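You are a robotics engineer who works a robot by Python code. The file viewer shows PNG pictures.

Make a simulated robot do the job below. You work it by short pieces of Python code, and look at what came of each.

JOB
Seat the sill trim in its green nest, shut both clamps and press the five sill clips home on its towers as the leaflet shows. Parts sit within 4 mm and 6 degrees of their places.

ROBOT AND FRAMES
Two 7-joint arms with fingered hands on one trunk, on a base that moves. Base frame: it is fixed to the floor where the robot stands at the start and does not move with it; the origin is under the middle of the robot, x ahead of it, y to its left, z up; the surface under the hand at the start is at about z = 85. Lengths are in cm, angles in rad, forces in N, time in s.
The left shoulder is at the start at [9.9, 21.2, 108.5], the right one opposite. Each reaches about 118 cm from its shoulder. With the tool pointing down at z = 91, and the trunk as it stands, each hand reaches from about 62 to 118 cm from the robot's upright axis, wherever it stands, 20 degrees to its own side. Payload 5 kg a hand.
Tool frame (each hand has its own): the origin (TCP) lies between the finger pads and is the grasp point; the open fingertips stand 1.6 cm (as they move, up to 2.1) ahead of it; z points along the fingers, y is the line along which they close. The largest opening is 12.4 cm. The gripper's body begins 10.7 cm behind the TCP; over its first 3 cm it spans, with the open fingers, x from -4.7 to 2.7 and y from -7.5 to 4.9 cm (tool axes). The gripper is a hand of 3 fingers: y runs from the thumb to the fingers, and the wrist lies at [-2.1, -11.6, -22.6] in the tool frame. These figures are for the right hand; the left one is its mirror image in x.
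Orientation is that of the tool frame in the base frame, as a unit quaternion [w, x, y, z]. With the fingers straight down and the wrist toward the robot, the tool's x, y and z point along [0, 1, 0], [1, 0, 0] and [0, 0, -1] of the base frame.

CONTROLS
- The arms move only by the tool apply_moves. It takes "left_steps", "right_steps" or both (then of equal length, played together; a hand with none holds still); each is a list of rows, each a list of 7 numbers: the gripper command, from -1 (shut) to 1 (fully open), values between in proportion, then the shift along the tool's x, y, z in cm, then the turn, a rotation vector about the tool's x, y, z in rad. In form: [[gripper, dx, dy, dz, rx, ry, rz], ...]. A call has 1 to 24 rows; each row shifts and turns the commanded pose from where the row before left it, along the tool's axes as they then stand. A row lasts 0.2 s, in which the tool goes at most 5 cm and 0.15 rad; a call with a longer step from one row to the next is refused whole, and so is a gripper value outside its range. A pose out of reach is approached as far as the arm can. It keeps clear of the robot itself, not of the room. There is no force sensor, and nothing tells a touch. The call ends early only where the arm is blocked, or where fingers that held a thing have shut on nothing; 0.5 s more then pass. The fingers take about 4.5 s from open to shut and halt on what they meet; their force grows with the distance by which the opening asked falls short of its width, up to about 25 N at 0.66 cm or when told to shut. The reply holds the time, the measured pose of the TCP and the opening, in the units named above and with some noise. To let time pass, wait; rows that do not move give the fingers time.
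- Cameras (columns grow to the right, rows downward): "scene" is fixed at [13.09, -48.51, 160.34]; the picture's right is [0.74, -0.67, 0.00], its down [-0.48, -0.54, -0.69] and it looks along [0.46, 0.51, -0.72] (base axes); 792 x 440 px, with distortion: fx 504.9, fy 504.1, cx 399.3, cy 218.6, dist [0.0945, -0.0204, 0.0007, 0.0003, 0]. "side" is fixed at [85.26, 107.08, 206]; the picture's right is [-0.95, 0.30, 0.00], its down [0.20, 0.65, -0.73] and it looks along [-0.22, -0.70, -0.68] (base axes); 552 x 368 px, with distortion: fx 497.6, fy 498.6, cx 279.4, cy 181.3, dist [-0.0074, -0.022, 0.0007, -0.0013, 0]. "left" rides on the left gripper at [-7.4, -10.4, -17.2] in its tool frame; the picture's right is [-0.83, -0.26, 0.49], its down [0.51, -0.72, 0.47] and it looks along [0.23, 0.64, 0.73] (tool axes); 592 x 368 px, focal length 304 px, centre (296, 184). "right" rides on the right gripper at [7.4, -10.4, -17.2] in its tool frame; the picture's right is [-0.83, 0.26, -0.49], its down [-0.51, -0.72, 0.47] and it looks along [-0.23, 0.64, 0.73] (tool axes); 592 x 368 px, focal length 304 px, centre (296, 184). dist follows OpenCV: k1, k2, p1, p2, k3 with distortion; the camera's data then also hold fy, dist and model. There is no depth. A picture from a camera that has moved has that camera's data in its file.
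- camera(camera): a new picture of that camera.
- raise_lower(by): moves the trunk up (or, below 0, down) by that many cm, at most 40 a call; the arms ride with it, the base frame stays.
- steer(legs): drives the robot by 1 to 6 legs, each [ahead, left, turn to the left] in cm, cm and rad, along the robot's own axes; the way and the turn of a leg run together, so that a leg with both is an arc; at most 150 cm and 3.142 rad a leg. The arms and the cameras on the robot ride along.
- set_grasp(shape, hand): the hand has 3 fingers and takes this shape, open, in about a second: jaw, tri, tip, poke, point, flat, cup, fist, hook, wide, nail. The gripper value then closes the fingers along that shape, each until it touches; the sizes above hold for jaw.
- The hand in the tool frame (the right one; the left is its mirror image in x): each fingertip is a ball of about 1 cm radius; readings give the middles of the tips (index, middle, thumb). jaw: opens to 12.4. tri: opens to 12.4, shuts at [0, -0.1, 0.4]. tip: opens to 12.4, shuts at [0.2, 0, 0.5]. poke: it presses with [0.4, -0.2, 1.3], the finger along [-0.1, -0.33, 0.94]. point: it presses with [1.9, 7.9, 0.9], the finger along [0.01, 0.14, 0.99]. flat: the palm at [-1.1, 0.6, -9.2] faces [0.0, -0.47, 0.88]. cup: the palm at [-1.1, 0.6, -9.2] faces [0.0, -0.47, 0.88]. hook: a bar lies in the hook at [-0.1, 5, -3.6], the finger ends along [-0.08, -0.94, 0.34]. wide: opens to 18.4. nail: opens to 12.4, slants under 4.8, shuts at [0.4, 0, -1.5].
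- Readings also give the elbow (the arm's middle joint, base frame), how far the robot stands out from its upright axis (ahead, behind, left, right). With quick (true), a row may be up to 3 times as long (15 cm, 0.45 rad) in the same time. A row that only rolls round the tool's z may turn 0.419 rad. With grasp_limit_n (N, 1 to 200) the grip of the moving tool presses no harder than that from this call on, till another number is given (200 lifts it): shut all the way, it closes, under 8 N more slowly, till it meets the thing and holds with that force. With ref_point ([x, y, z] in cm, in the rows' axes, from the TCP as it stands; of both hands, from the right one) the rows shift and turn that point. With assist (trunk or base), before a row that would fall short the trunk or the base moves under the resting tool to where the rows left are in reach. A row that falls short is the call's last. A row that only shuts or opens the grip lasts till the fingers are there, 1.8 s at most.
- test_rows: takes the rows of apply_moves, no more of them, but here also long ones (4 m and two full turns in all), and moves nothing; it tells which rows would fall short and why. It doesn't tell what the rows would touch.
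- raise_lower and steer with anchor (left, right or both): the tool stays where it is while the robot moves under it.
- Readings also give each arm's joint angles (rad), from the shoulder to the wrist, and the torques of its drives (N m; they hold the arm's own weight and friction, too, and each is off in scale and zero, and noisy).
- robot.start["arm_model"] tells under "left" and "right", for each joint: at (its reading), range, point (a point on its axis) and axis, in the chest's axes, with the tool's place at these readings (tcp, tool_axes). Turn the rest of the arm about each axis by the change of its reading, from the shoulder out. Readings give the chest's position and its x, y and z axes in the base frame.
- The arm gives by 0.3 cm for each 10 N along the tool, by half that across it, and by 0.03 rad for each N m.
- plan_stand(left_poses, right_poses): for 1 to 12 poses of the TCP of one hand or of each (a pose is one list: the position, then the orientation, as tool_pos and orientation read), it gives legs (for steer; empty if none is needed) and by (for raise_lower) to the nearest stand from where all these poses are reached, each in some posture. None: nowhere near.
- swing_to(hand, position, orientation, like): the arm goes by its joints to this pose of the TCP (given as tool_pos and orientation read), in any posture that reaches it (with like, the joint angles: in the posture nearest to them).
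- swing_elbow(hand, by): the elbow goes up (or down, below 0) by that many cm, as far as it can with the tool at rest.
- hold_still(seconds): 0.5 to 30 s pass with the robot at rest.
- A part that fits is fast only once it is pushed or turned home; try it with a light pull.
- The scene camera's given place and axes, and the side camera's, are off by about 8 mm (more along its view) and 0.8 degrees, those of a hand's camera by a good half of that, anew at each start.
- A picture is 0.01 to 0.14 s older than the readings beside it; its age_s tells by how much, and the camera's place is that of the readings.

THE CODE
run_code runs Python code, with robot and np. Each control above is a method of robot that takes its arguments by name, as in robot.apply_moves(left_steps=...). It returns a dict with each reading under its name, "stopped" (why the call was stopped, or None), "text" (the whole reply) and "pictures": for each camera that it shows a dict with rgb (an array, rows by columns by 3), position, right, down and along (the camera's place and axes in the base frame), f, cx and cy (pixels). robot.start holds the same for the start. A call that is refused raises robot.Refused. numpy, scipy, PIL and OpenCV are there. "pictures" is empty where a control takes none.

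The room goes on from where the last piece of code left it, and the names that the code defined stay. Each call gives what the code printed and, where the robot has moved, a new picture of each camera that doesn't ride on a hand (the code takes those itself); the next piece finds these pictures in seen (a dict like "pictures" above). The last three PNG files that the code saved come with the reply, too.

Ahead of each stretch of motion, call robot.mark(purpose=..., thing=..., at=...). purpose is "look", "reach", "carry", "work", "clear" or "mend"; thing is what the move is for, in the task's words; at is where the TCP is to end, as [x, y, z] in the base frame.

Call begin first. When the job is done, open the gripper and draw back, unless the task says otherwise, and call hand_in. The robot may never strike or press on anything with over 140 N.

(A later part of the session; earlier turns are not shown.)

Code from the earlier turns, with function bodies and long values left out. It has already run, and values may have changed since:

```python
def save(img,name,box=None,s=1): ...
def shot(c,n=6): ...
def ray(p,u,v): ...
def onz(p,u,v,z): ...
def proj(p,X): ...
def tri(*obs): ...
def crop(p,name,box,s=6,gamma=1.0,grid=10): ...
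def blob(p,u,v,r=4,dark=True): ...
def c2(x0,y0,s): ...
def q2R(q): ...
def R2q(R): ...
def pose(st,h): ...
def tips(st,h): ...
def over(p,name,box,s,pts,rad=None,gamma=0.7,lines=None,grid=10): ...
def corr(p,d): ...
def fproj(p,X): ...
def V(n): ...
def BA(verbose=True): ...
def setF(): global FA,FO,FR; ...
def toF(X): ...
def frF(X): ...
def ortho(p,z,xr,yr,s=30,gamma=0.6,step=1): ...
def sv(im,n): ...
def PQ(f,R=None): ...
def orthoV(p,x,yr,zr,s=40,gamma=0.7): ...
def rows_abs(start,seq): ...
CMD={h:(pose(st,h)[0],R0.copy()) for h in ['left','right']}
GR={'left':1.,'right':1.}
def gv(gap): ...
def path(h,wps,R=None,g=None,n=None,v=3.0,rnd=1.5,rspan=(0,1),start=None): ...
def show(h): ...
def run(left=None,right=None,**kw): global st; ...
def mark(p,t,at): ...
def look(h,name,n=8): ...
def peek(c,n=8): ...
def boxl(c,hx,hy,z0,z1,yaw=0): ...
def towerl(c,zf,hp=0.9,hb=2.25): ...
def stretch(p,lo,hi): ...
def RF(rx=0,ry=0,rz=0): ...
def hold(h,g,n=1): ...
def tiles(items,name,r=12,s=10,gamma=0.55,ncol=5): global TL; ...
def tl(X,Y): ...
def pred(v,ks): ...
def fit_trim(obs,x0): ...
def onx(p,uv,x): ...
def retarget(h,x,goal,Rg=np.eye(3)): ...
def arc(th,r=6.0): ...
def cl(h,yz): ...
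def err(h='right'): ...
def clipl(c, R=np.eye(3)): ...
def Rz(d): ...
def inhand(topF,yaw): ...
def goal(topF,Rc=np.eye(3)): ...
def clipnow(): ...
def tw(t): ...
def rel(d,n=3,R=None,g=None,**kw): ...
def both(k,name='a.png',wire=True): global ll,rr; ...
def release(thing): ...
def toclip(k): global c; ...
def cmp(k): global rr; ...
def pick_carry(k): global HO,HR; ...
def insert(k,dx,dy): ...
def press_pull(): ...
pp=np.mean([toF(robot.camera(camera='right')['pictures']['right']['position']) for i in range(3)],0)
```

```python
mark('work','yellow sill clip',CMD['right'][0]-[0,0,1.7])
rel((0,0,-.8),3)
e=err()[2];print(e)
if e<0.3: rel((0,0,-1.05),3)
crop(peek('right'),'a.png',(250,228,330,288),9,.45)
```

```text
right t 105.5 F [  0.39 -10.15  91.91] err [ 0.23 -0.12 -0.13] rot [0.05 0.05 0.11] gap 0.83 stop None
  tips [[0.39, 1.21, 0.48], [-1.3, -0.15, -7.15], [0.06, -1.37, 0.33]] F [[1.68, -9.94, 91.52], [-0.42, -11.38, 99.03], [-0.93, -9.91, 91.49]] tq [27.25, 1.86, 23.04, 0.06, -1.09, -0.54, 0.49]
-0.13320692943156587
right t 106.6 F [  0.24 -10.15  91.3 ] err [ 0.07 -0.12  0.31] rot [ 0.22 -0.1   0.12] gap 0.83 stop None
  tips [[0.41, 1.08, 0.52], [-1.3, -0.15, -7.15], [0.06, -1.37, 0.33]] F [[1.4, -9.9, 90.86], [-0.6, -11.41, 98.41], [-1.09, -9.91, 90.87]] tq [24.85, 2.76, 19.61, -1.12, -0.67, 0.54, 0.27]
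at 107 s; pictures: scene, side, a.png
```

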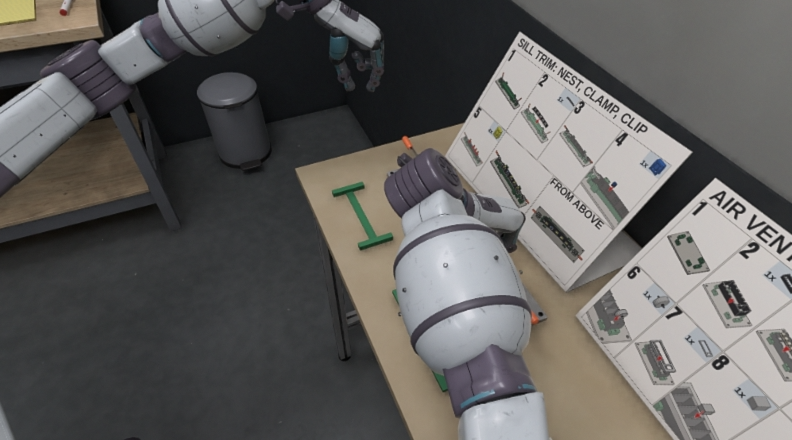

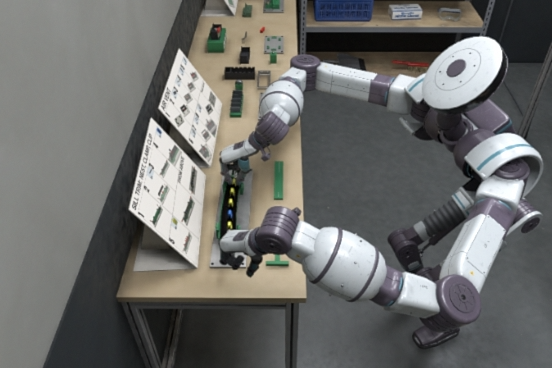

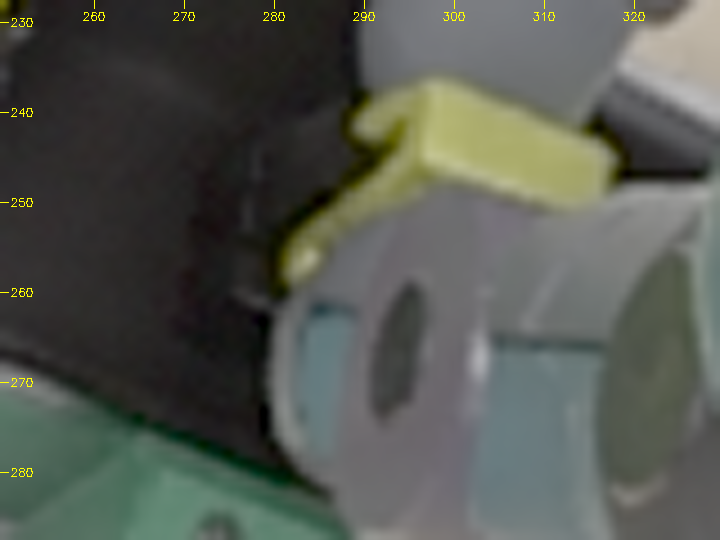

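```python
a=peek('right');rel((0,0,-.62),3,grasp_limit_n=25);b=peek('right');rel((0,0,1.2),4);d=peek('right')
sv(np.hstack([crop(q,'a.png',(265,228,325,273),7,.4) for q in (a,b,d)]),'a.png')
crop(d,'b.png',(0,90,340,300),4,.5,20)
```

```text
right t 107.6 F [  0.25 -10.17  91.16] err [ 0.09 -0.13  0.79] rot [ 0.17 -0.34  0.06] gap 0.8 stop None
  tips [[0.39, 1.03, 0.49], [-1.3, -0.15, -7.15], [0.06, -1.37, 0.33]] F [[1.36, -9.93, 90.75], [-0.62, -11.41, 98.27], [-1.07, -9.92, 90.73]] tq [20.64, 1.93, 14.34, -1.13, 0.31, 0.87, 0.27]
right t 108.6 F [  0.35 -10.05  91.22] err [ 0.18 -0.02 -0.35] rot [0.05 0.05 0.05] gap 0.77 stop None
  tips [[0.39, 1.03, 0.49], [-1.3, -0.15, -7.15], [0.06, -1.37, 0.33]] F [[1.46, -9.81, 90.8], [-0.47, -11.28, 98.34], [-0.97, -9.81, 90.8]] tq [29.88, 2.22, 24.87, -1.65, -2.13, -0.01, 0.44]
at 109 s; pictures: scene, side, a.png, b.png
```

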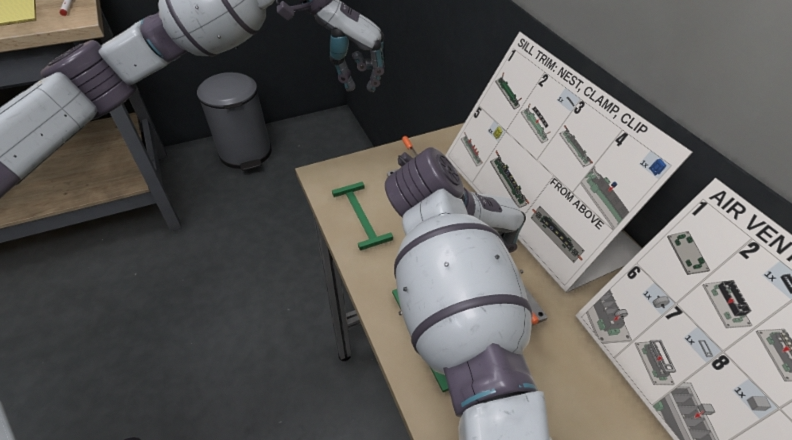

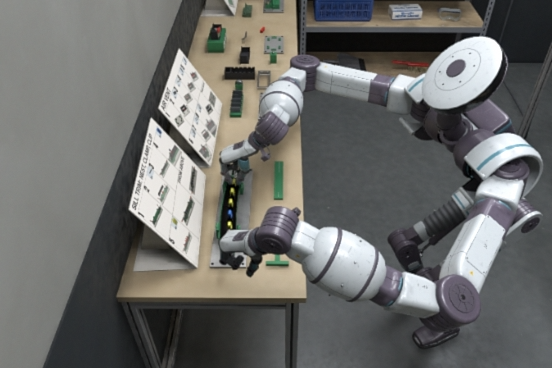

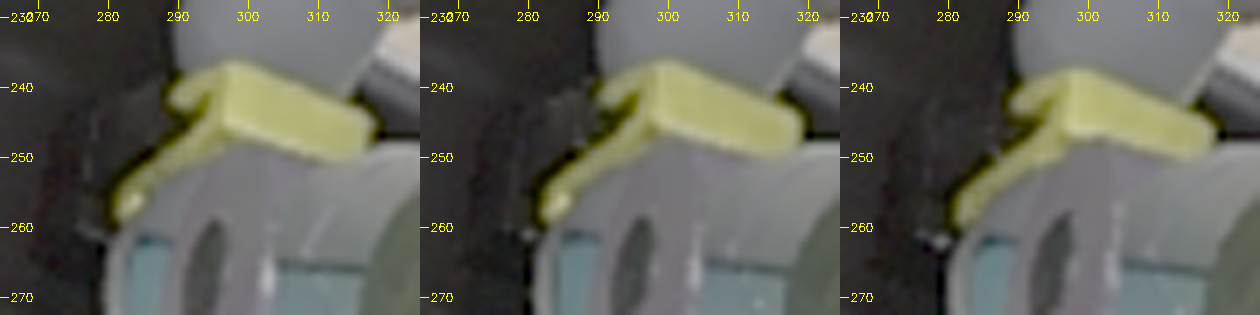

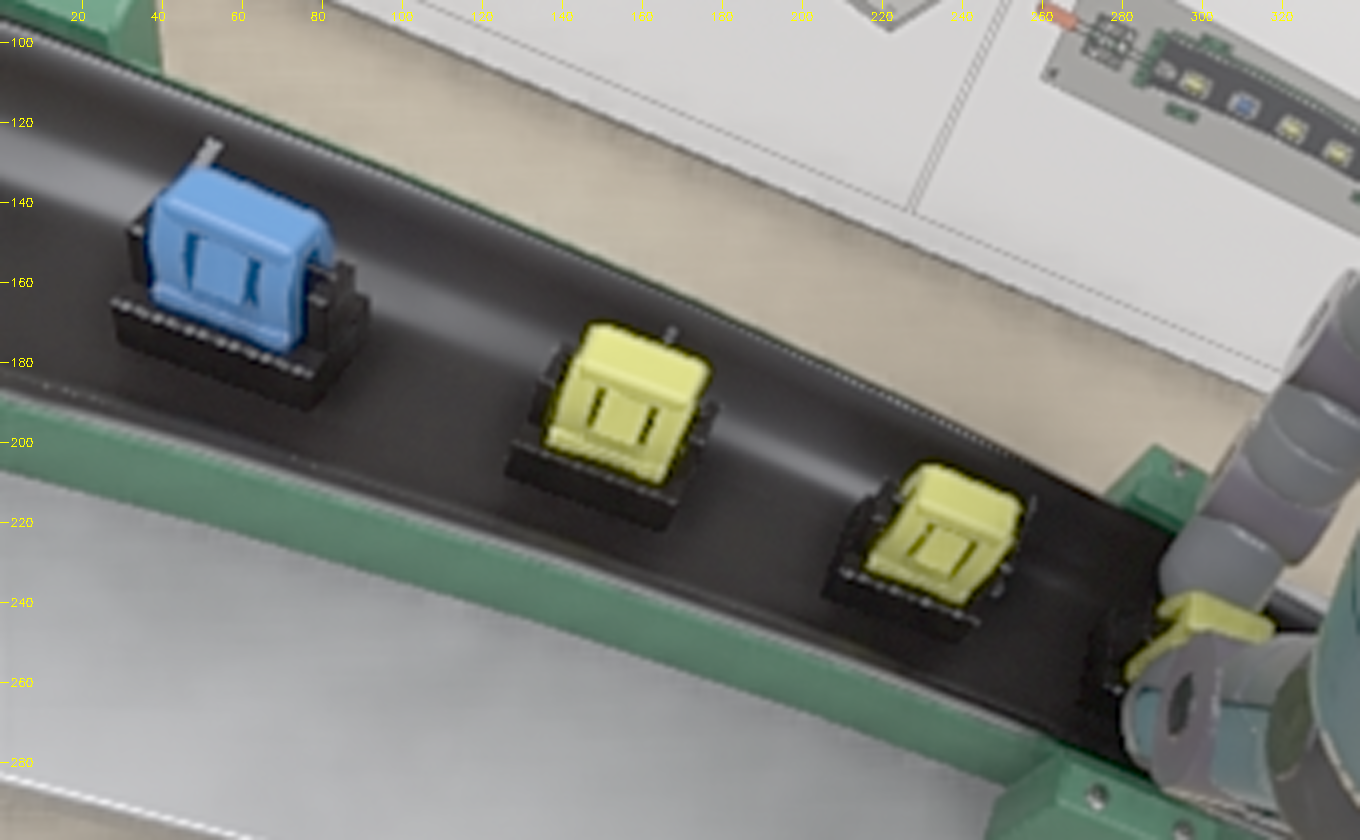

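```python
release('yellow sill clip')
pg=frF((-19,-13,99));mark('clear','yellow sill clip',pg);p0=CMD['right'][0]
s=path('right',[p0+[0,0,6.5],pg],None,gv(7),n=14)
s=[(GR['right'] if i<3 else g,p,R) for i,(g,p,R) in enumerate(s)]
run(right=s)
r=peek('right',12);s_=peek('scene',12)
crop(r,'a.png',(0,0,380,200),3.6 and 4,.5,0)
crop(s_,'b.png',(380,120,560,345),5,.6,0)
sv(np.vstack([orthoV(r,0.4,(-16,16),(87,93),42,.5),ortho(r,91.4,(-2,3),(-16,16),42,.6),ortho(s_,91.4,(-2,3),(-16,16),42,.6)]),'c.png')
l_=peek('left')
```

```text
right t 109.9 F [  0.25 -10.19  91.08] err [ 0.08 -0.16 -0.14] rot [ 0.05  0.05 -0.05] gap 1.69 stop None
  tips [[0.39, 1.37, 0.56], [-1.3, -0.15, -7.15], [0.13, -1.88, 0.14]] F [[1.69, -10.0, 90.62], [-0.57, -11.42, 98.2], [-1.58, -9.8, 90.81]] tq [27.62, 0.95, 22.6, -0.39, -1.17, -0.41, 0.45]
right t 113.2 F [-18.99 -13.14  98.97] err [ 0.01 -0.14 -0.03] rot [ 0.07 -0.11 -0.05] gap 6.82 stop None
  tips [[0.01, 4.49, 0.52], [-1.27, -0.36, -5.67], [0.01, -4.54, 0.23]] F [[-14.52, -13.76, 98.77], [-19.93, -14.32, 104.59], [-23.45, -12.49, 98.42]] tq [21.76, -1.62, 19.01, -3.38, -1.05, 0.28, 0.4]
at 113 s; pictures: scene, side, a.png, b.png, c.png
```

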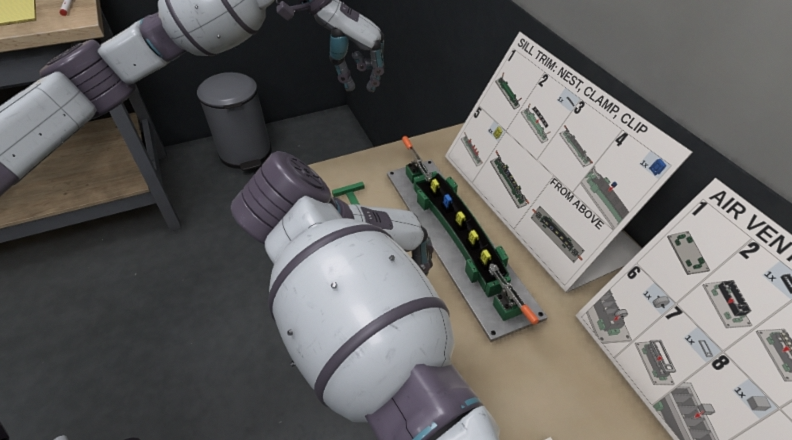

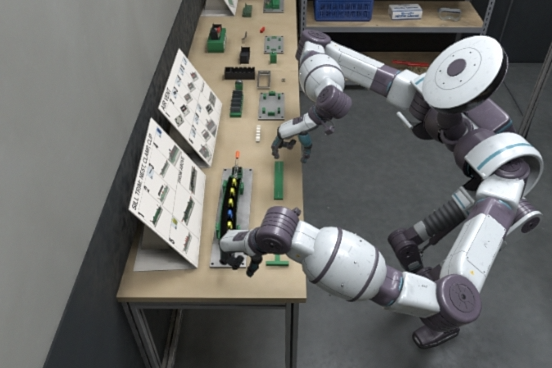

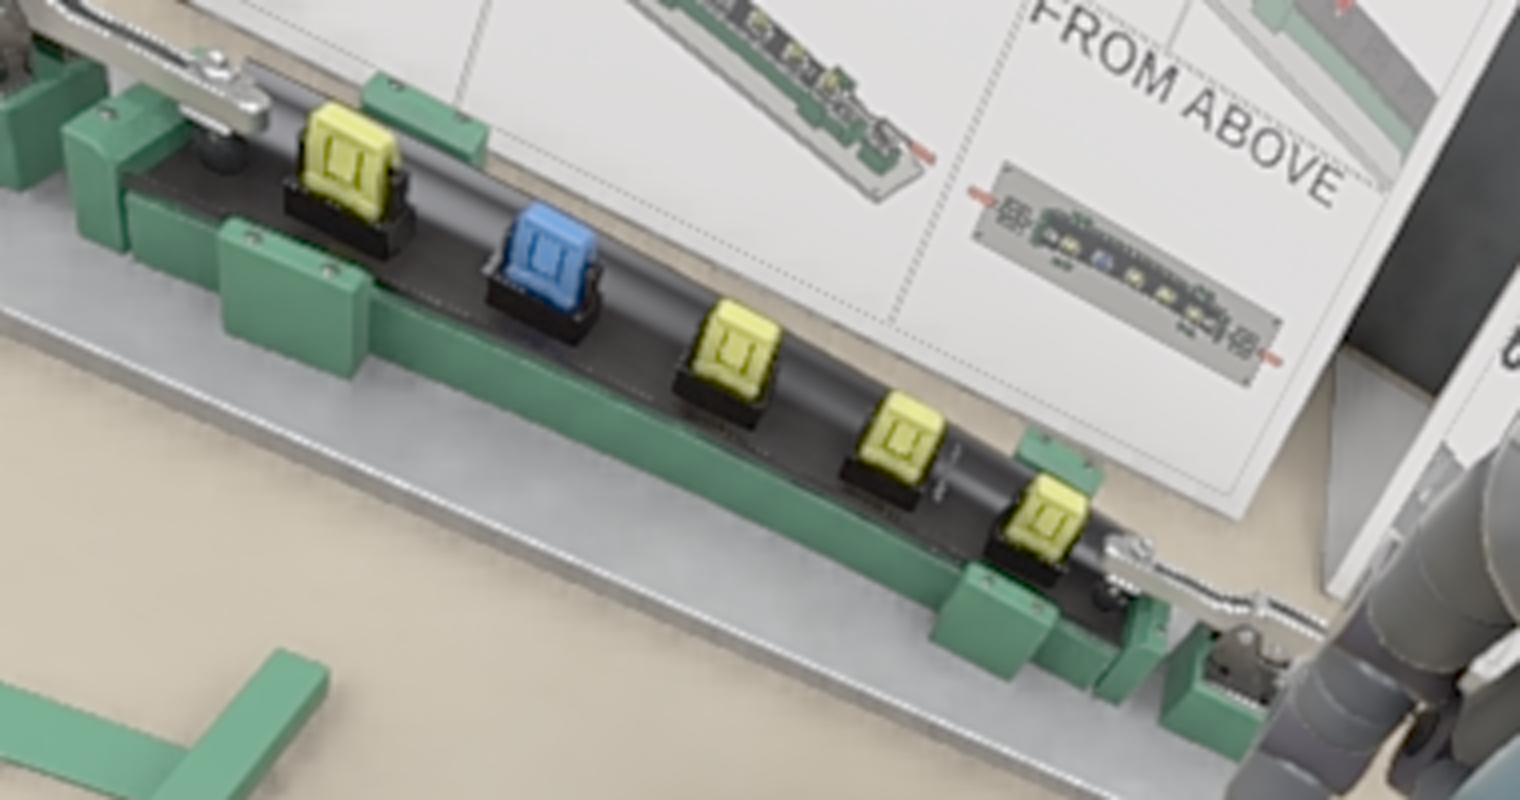

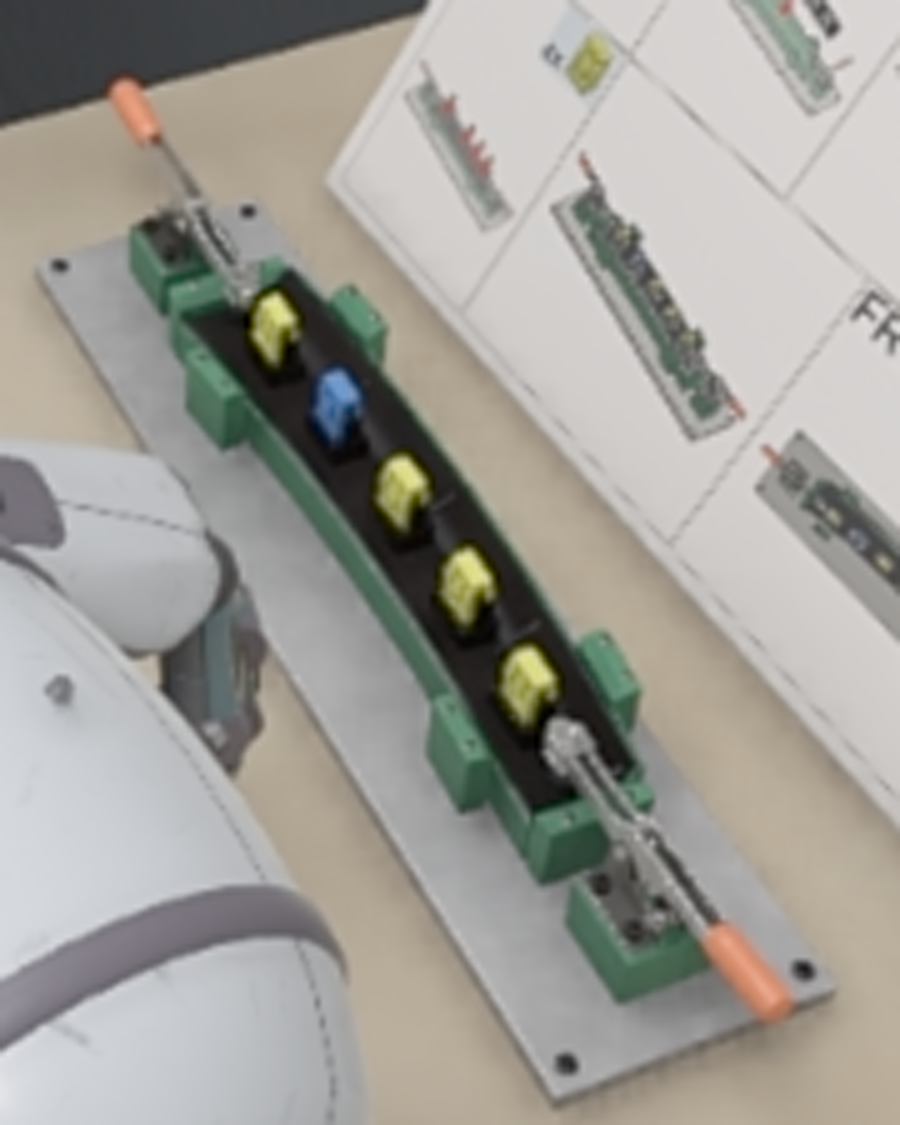

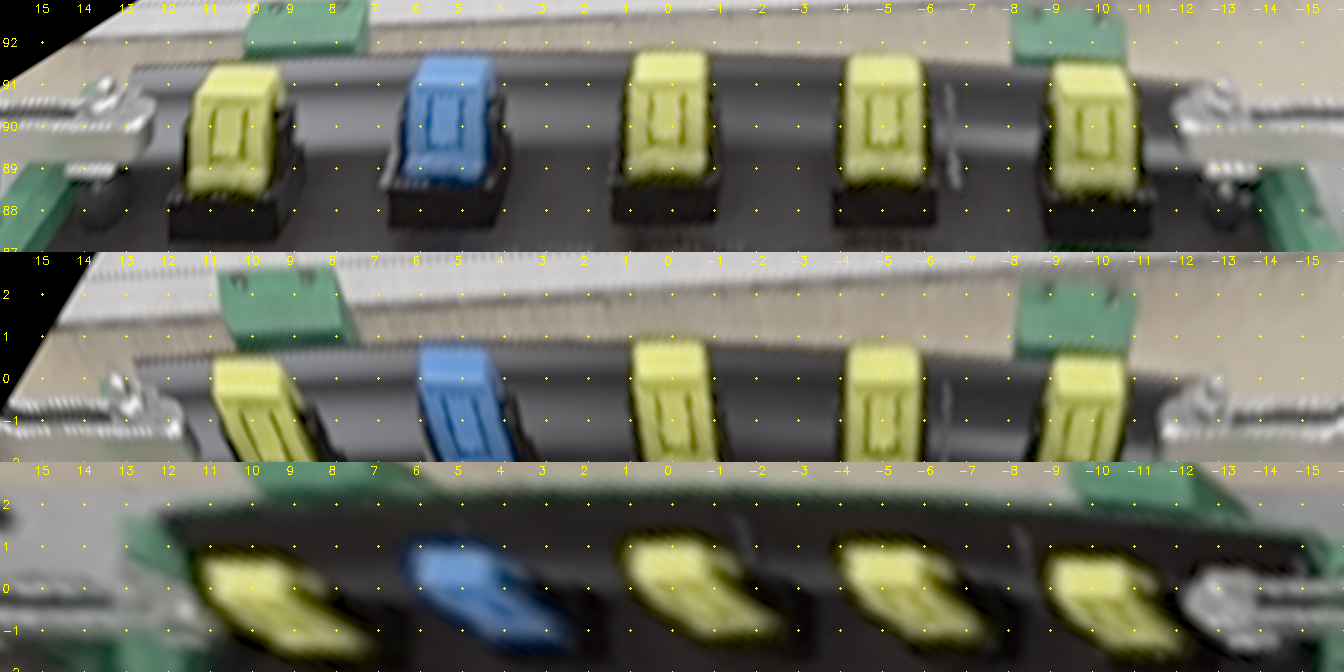

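```python
ln=[frF([(0,s*17.3,91.3),(0,s*24.4,91.3)]) for s in (1,-1)]
a=over(s_,'a.png',(395,125,445,190),10,None,lines=ln);b=over(s_,'a.png',(490,265,545,330),10,None,lines=ln)
sv(np.hstack([a,b]),'a.png')
Z=c2(380,120,5)
for uv in [(124,93),(149,133),(720,940),(774,1001)]: print(onx(s_,Z(*uv),0))
```

```text
[ 0.   25.02 91.71]
[ 0.   22.36 91.46]
[  0.   -21.94  91.26]
[  0.   -24.73  91.82]
at 113 s; pictures: a.png
```

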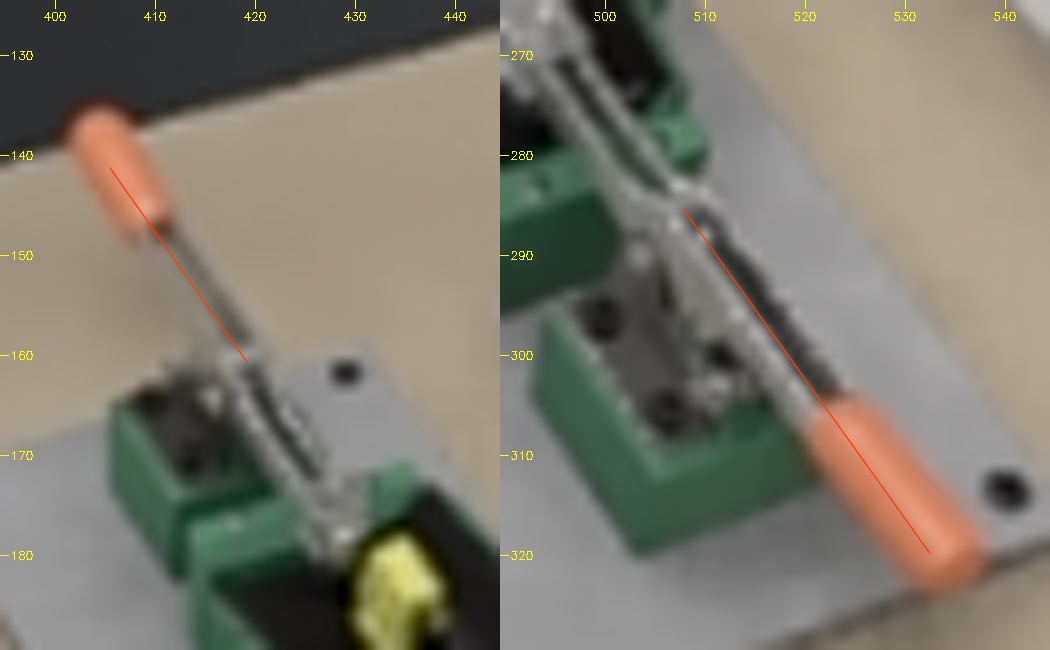

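Request:
hand_in()

```text
Handed in.
```

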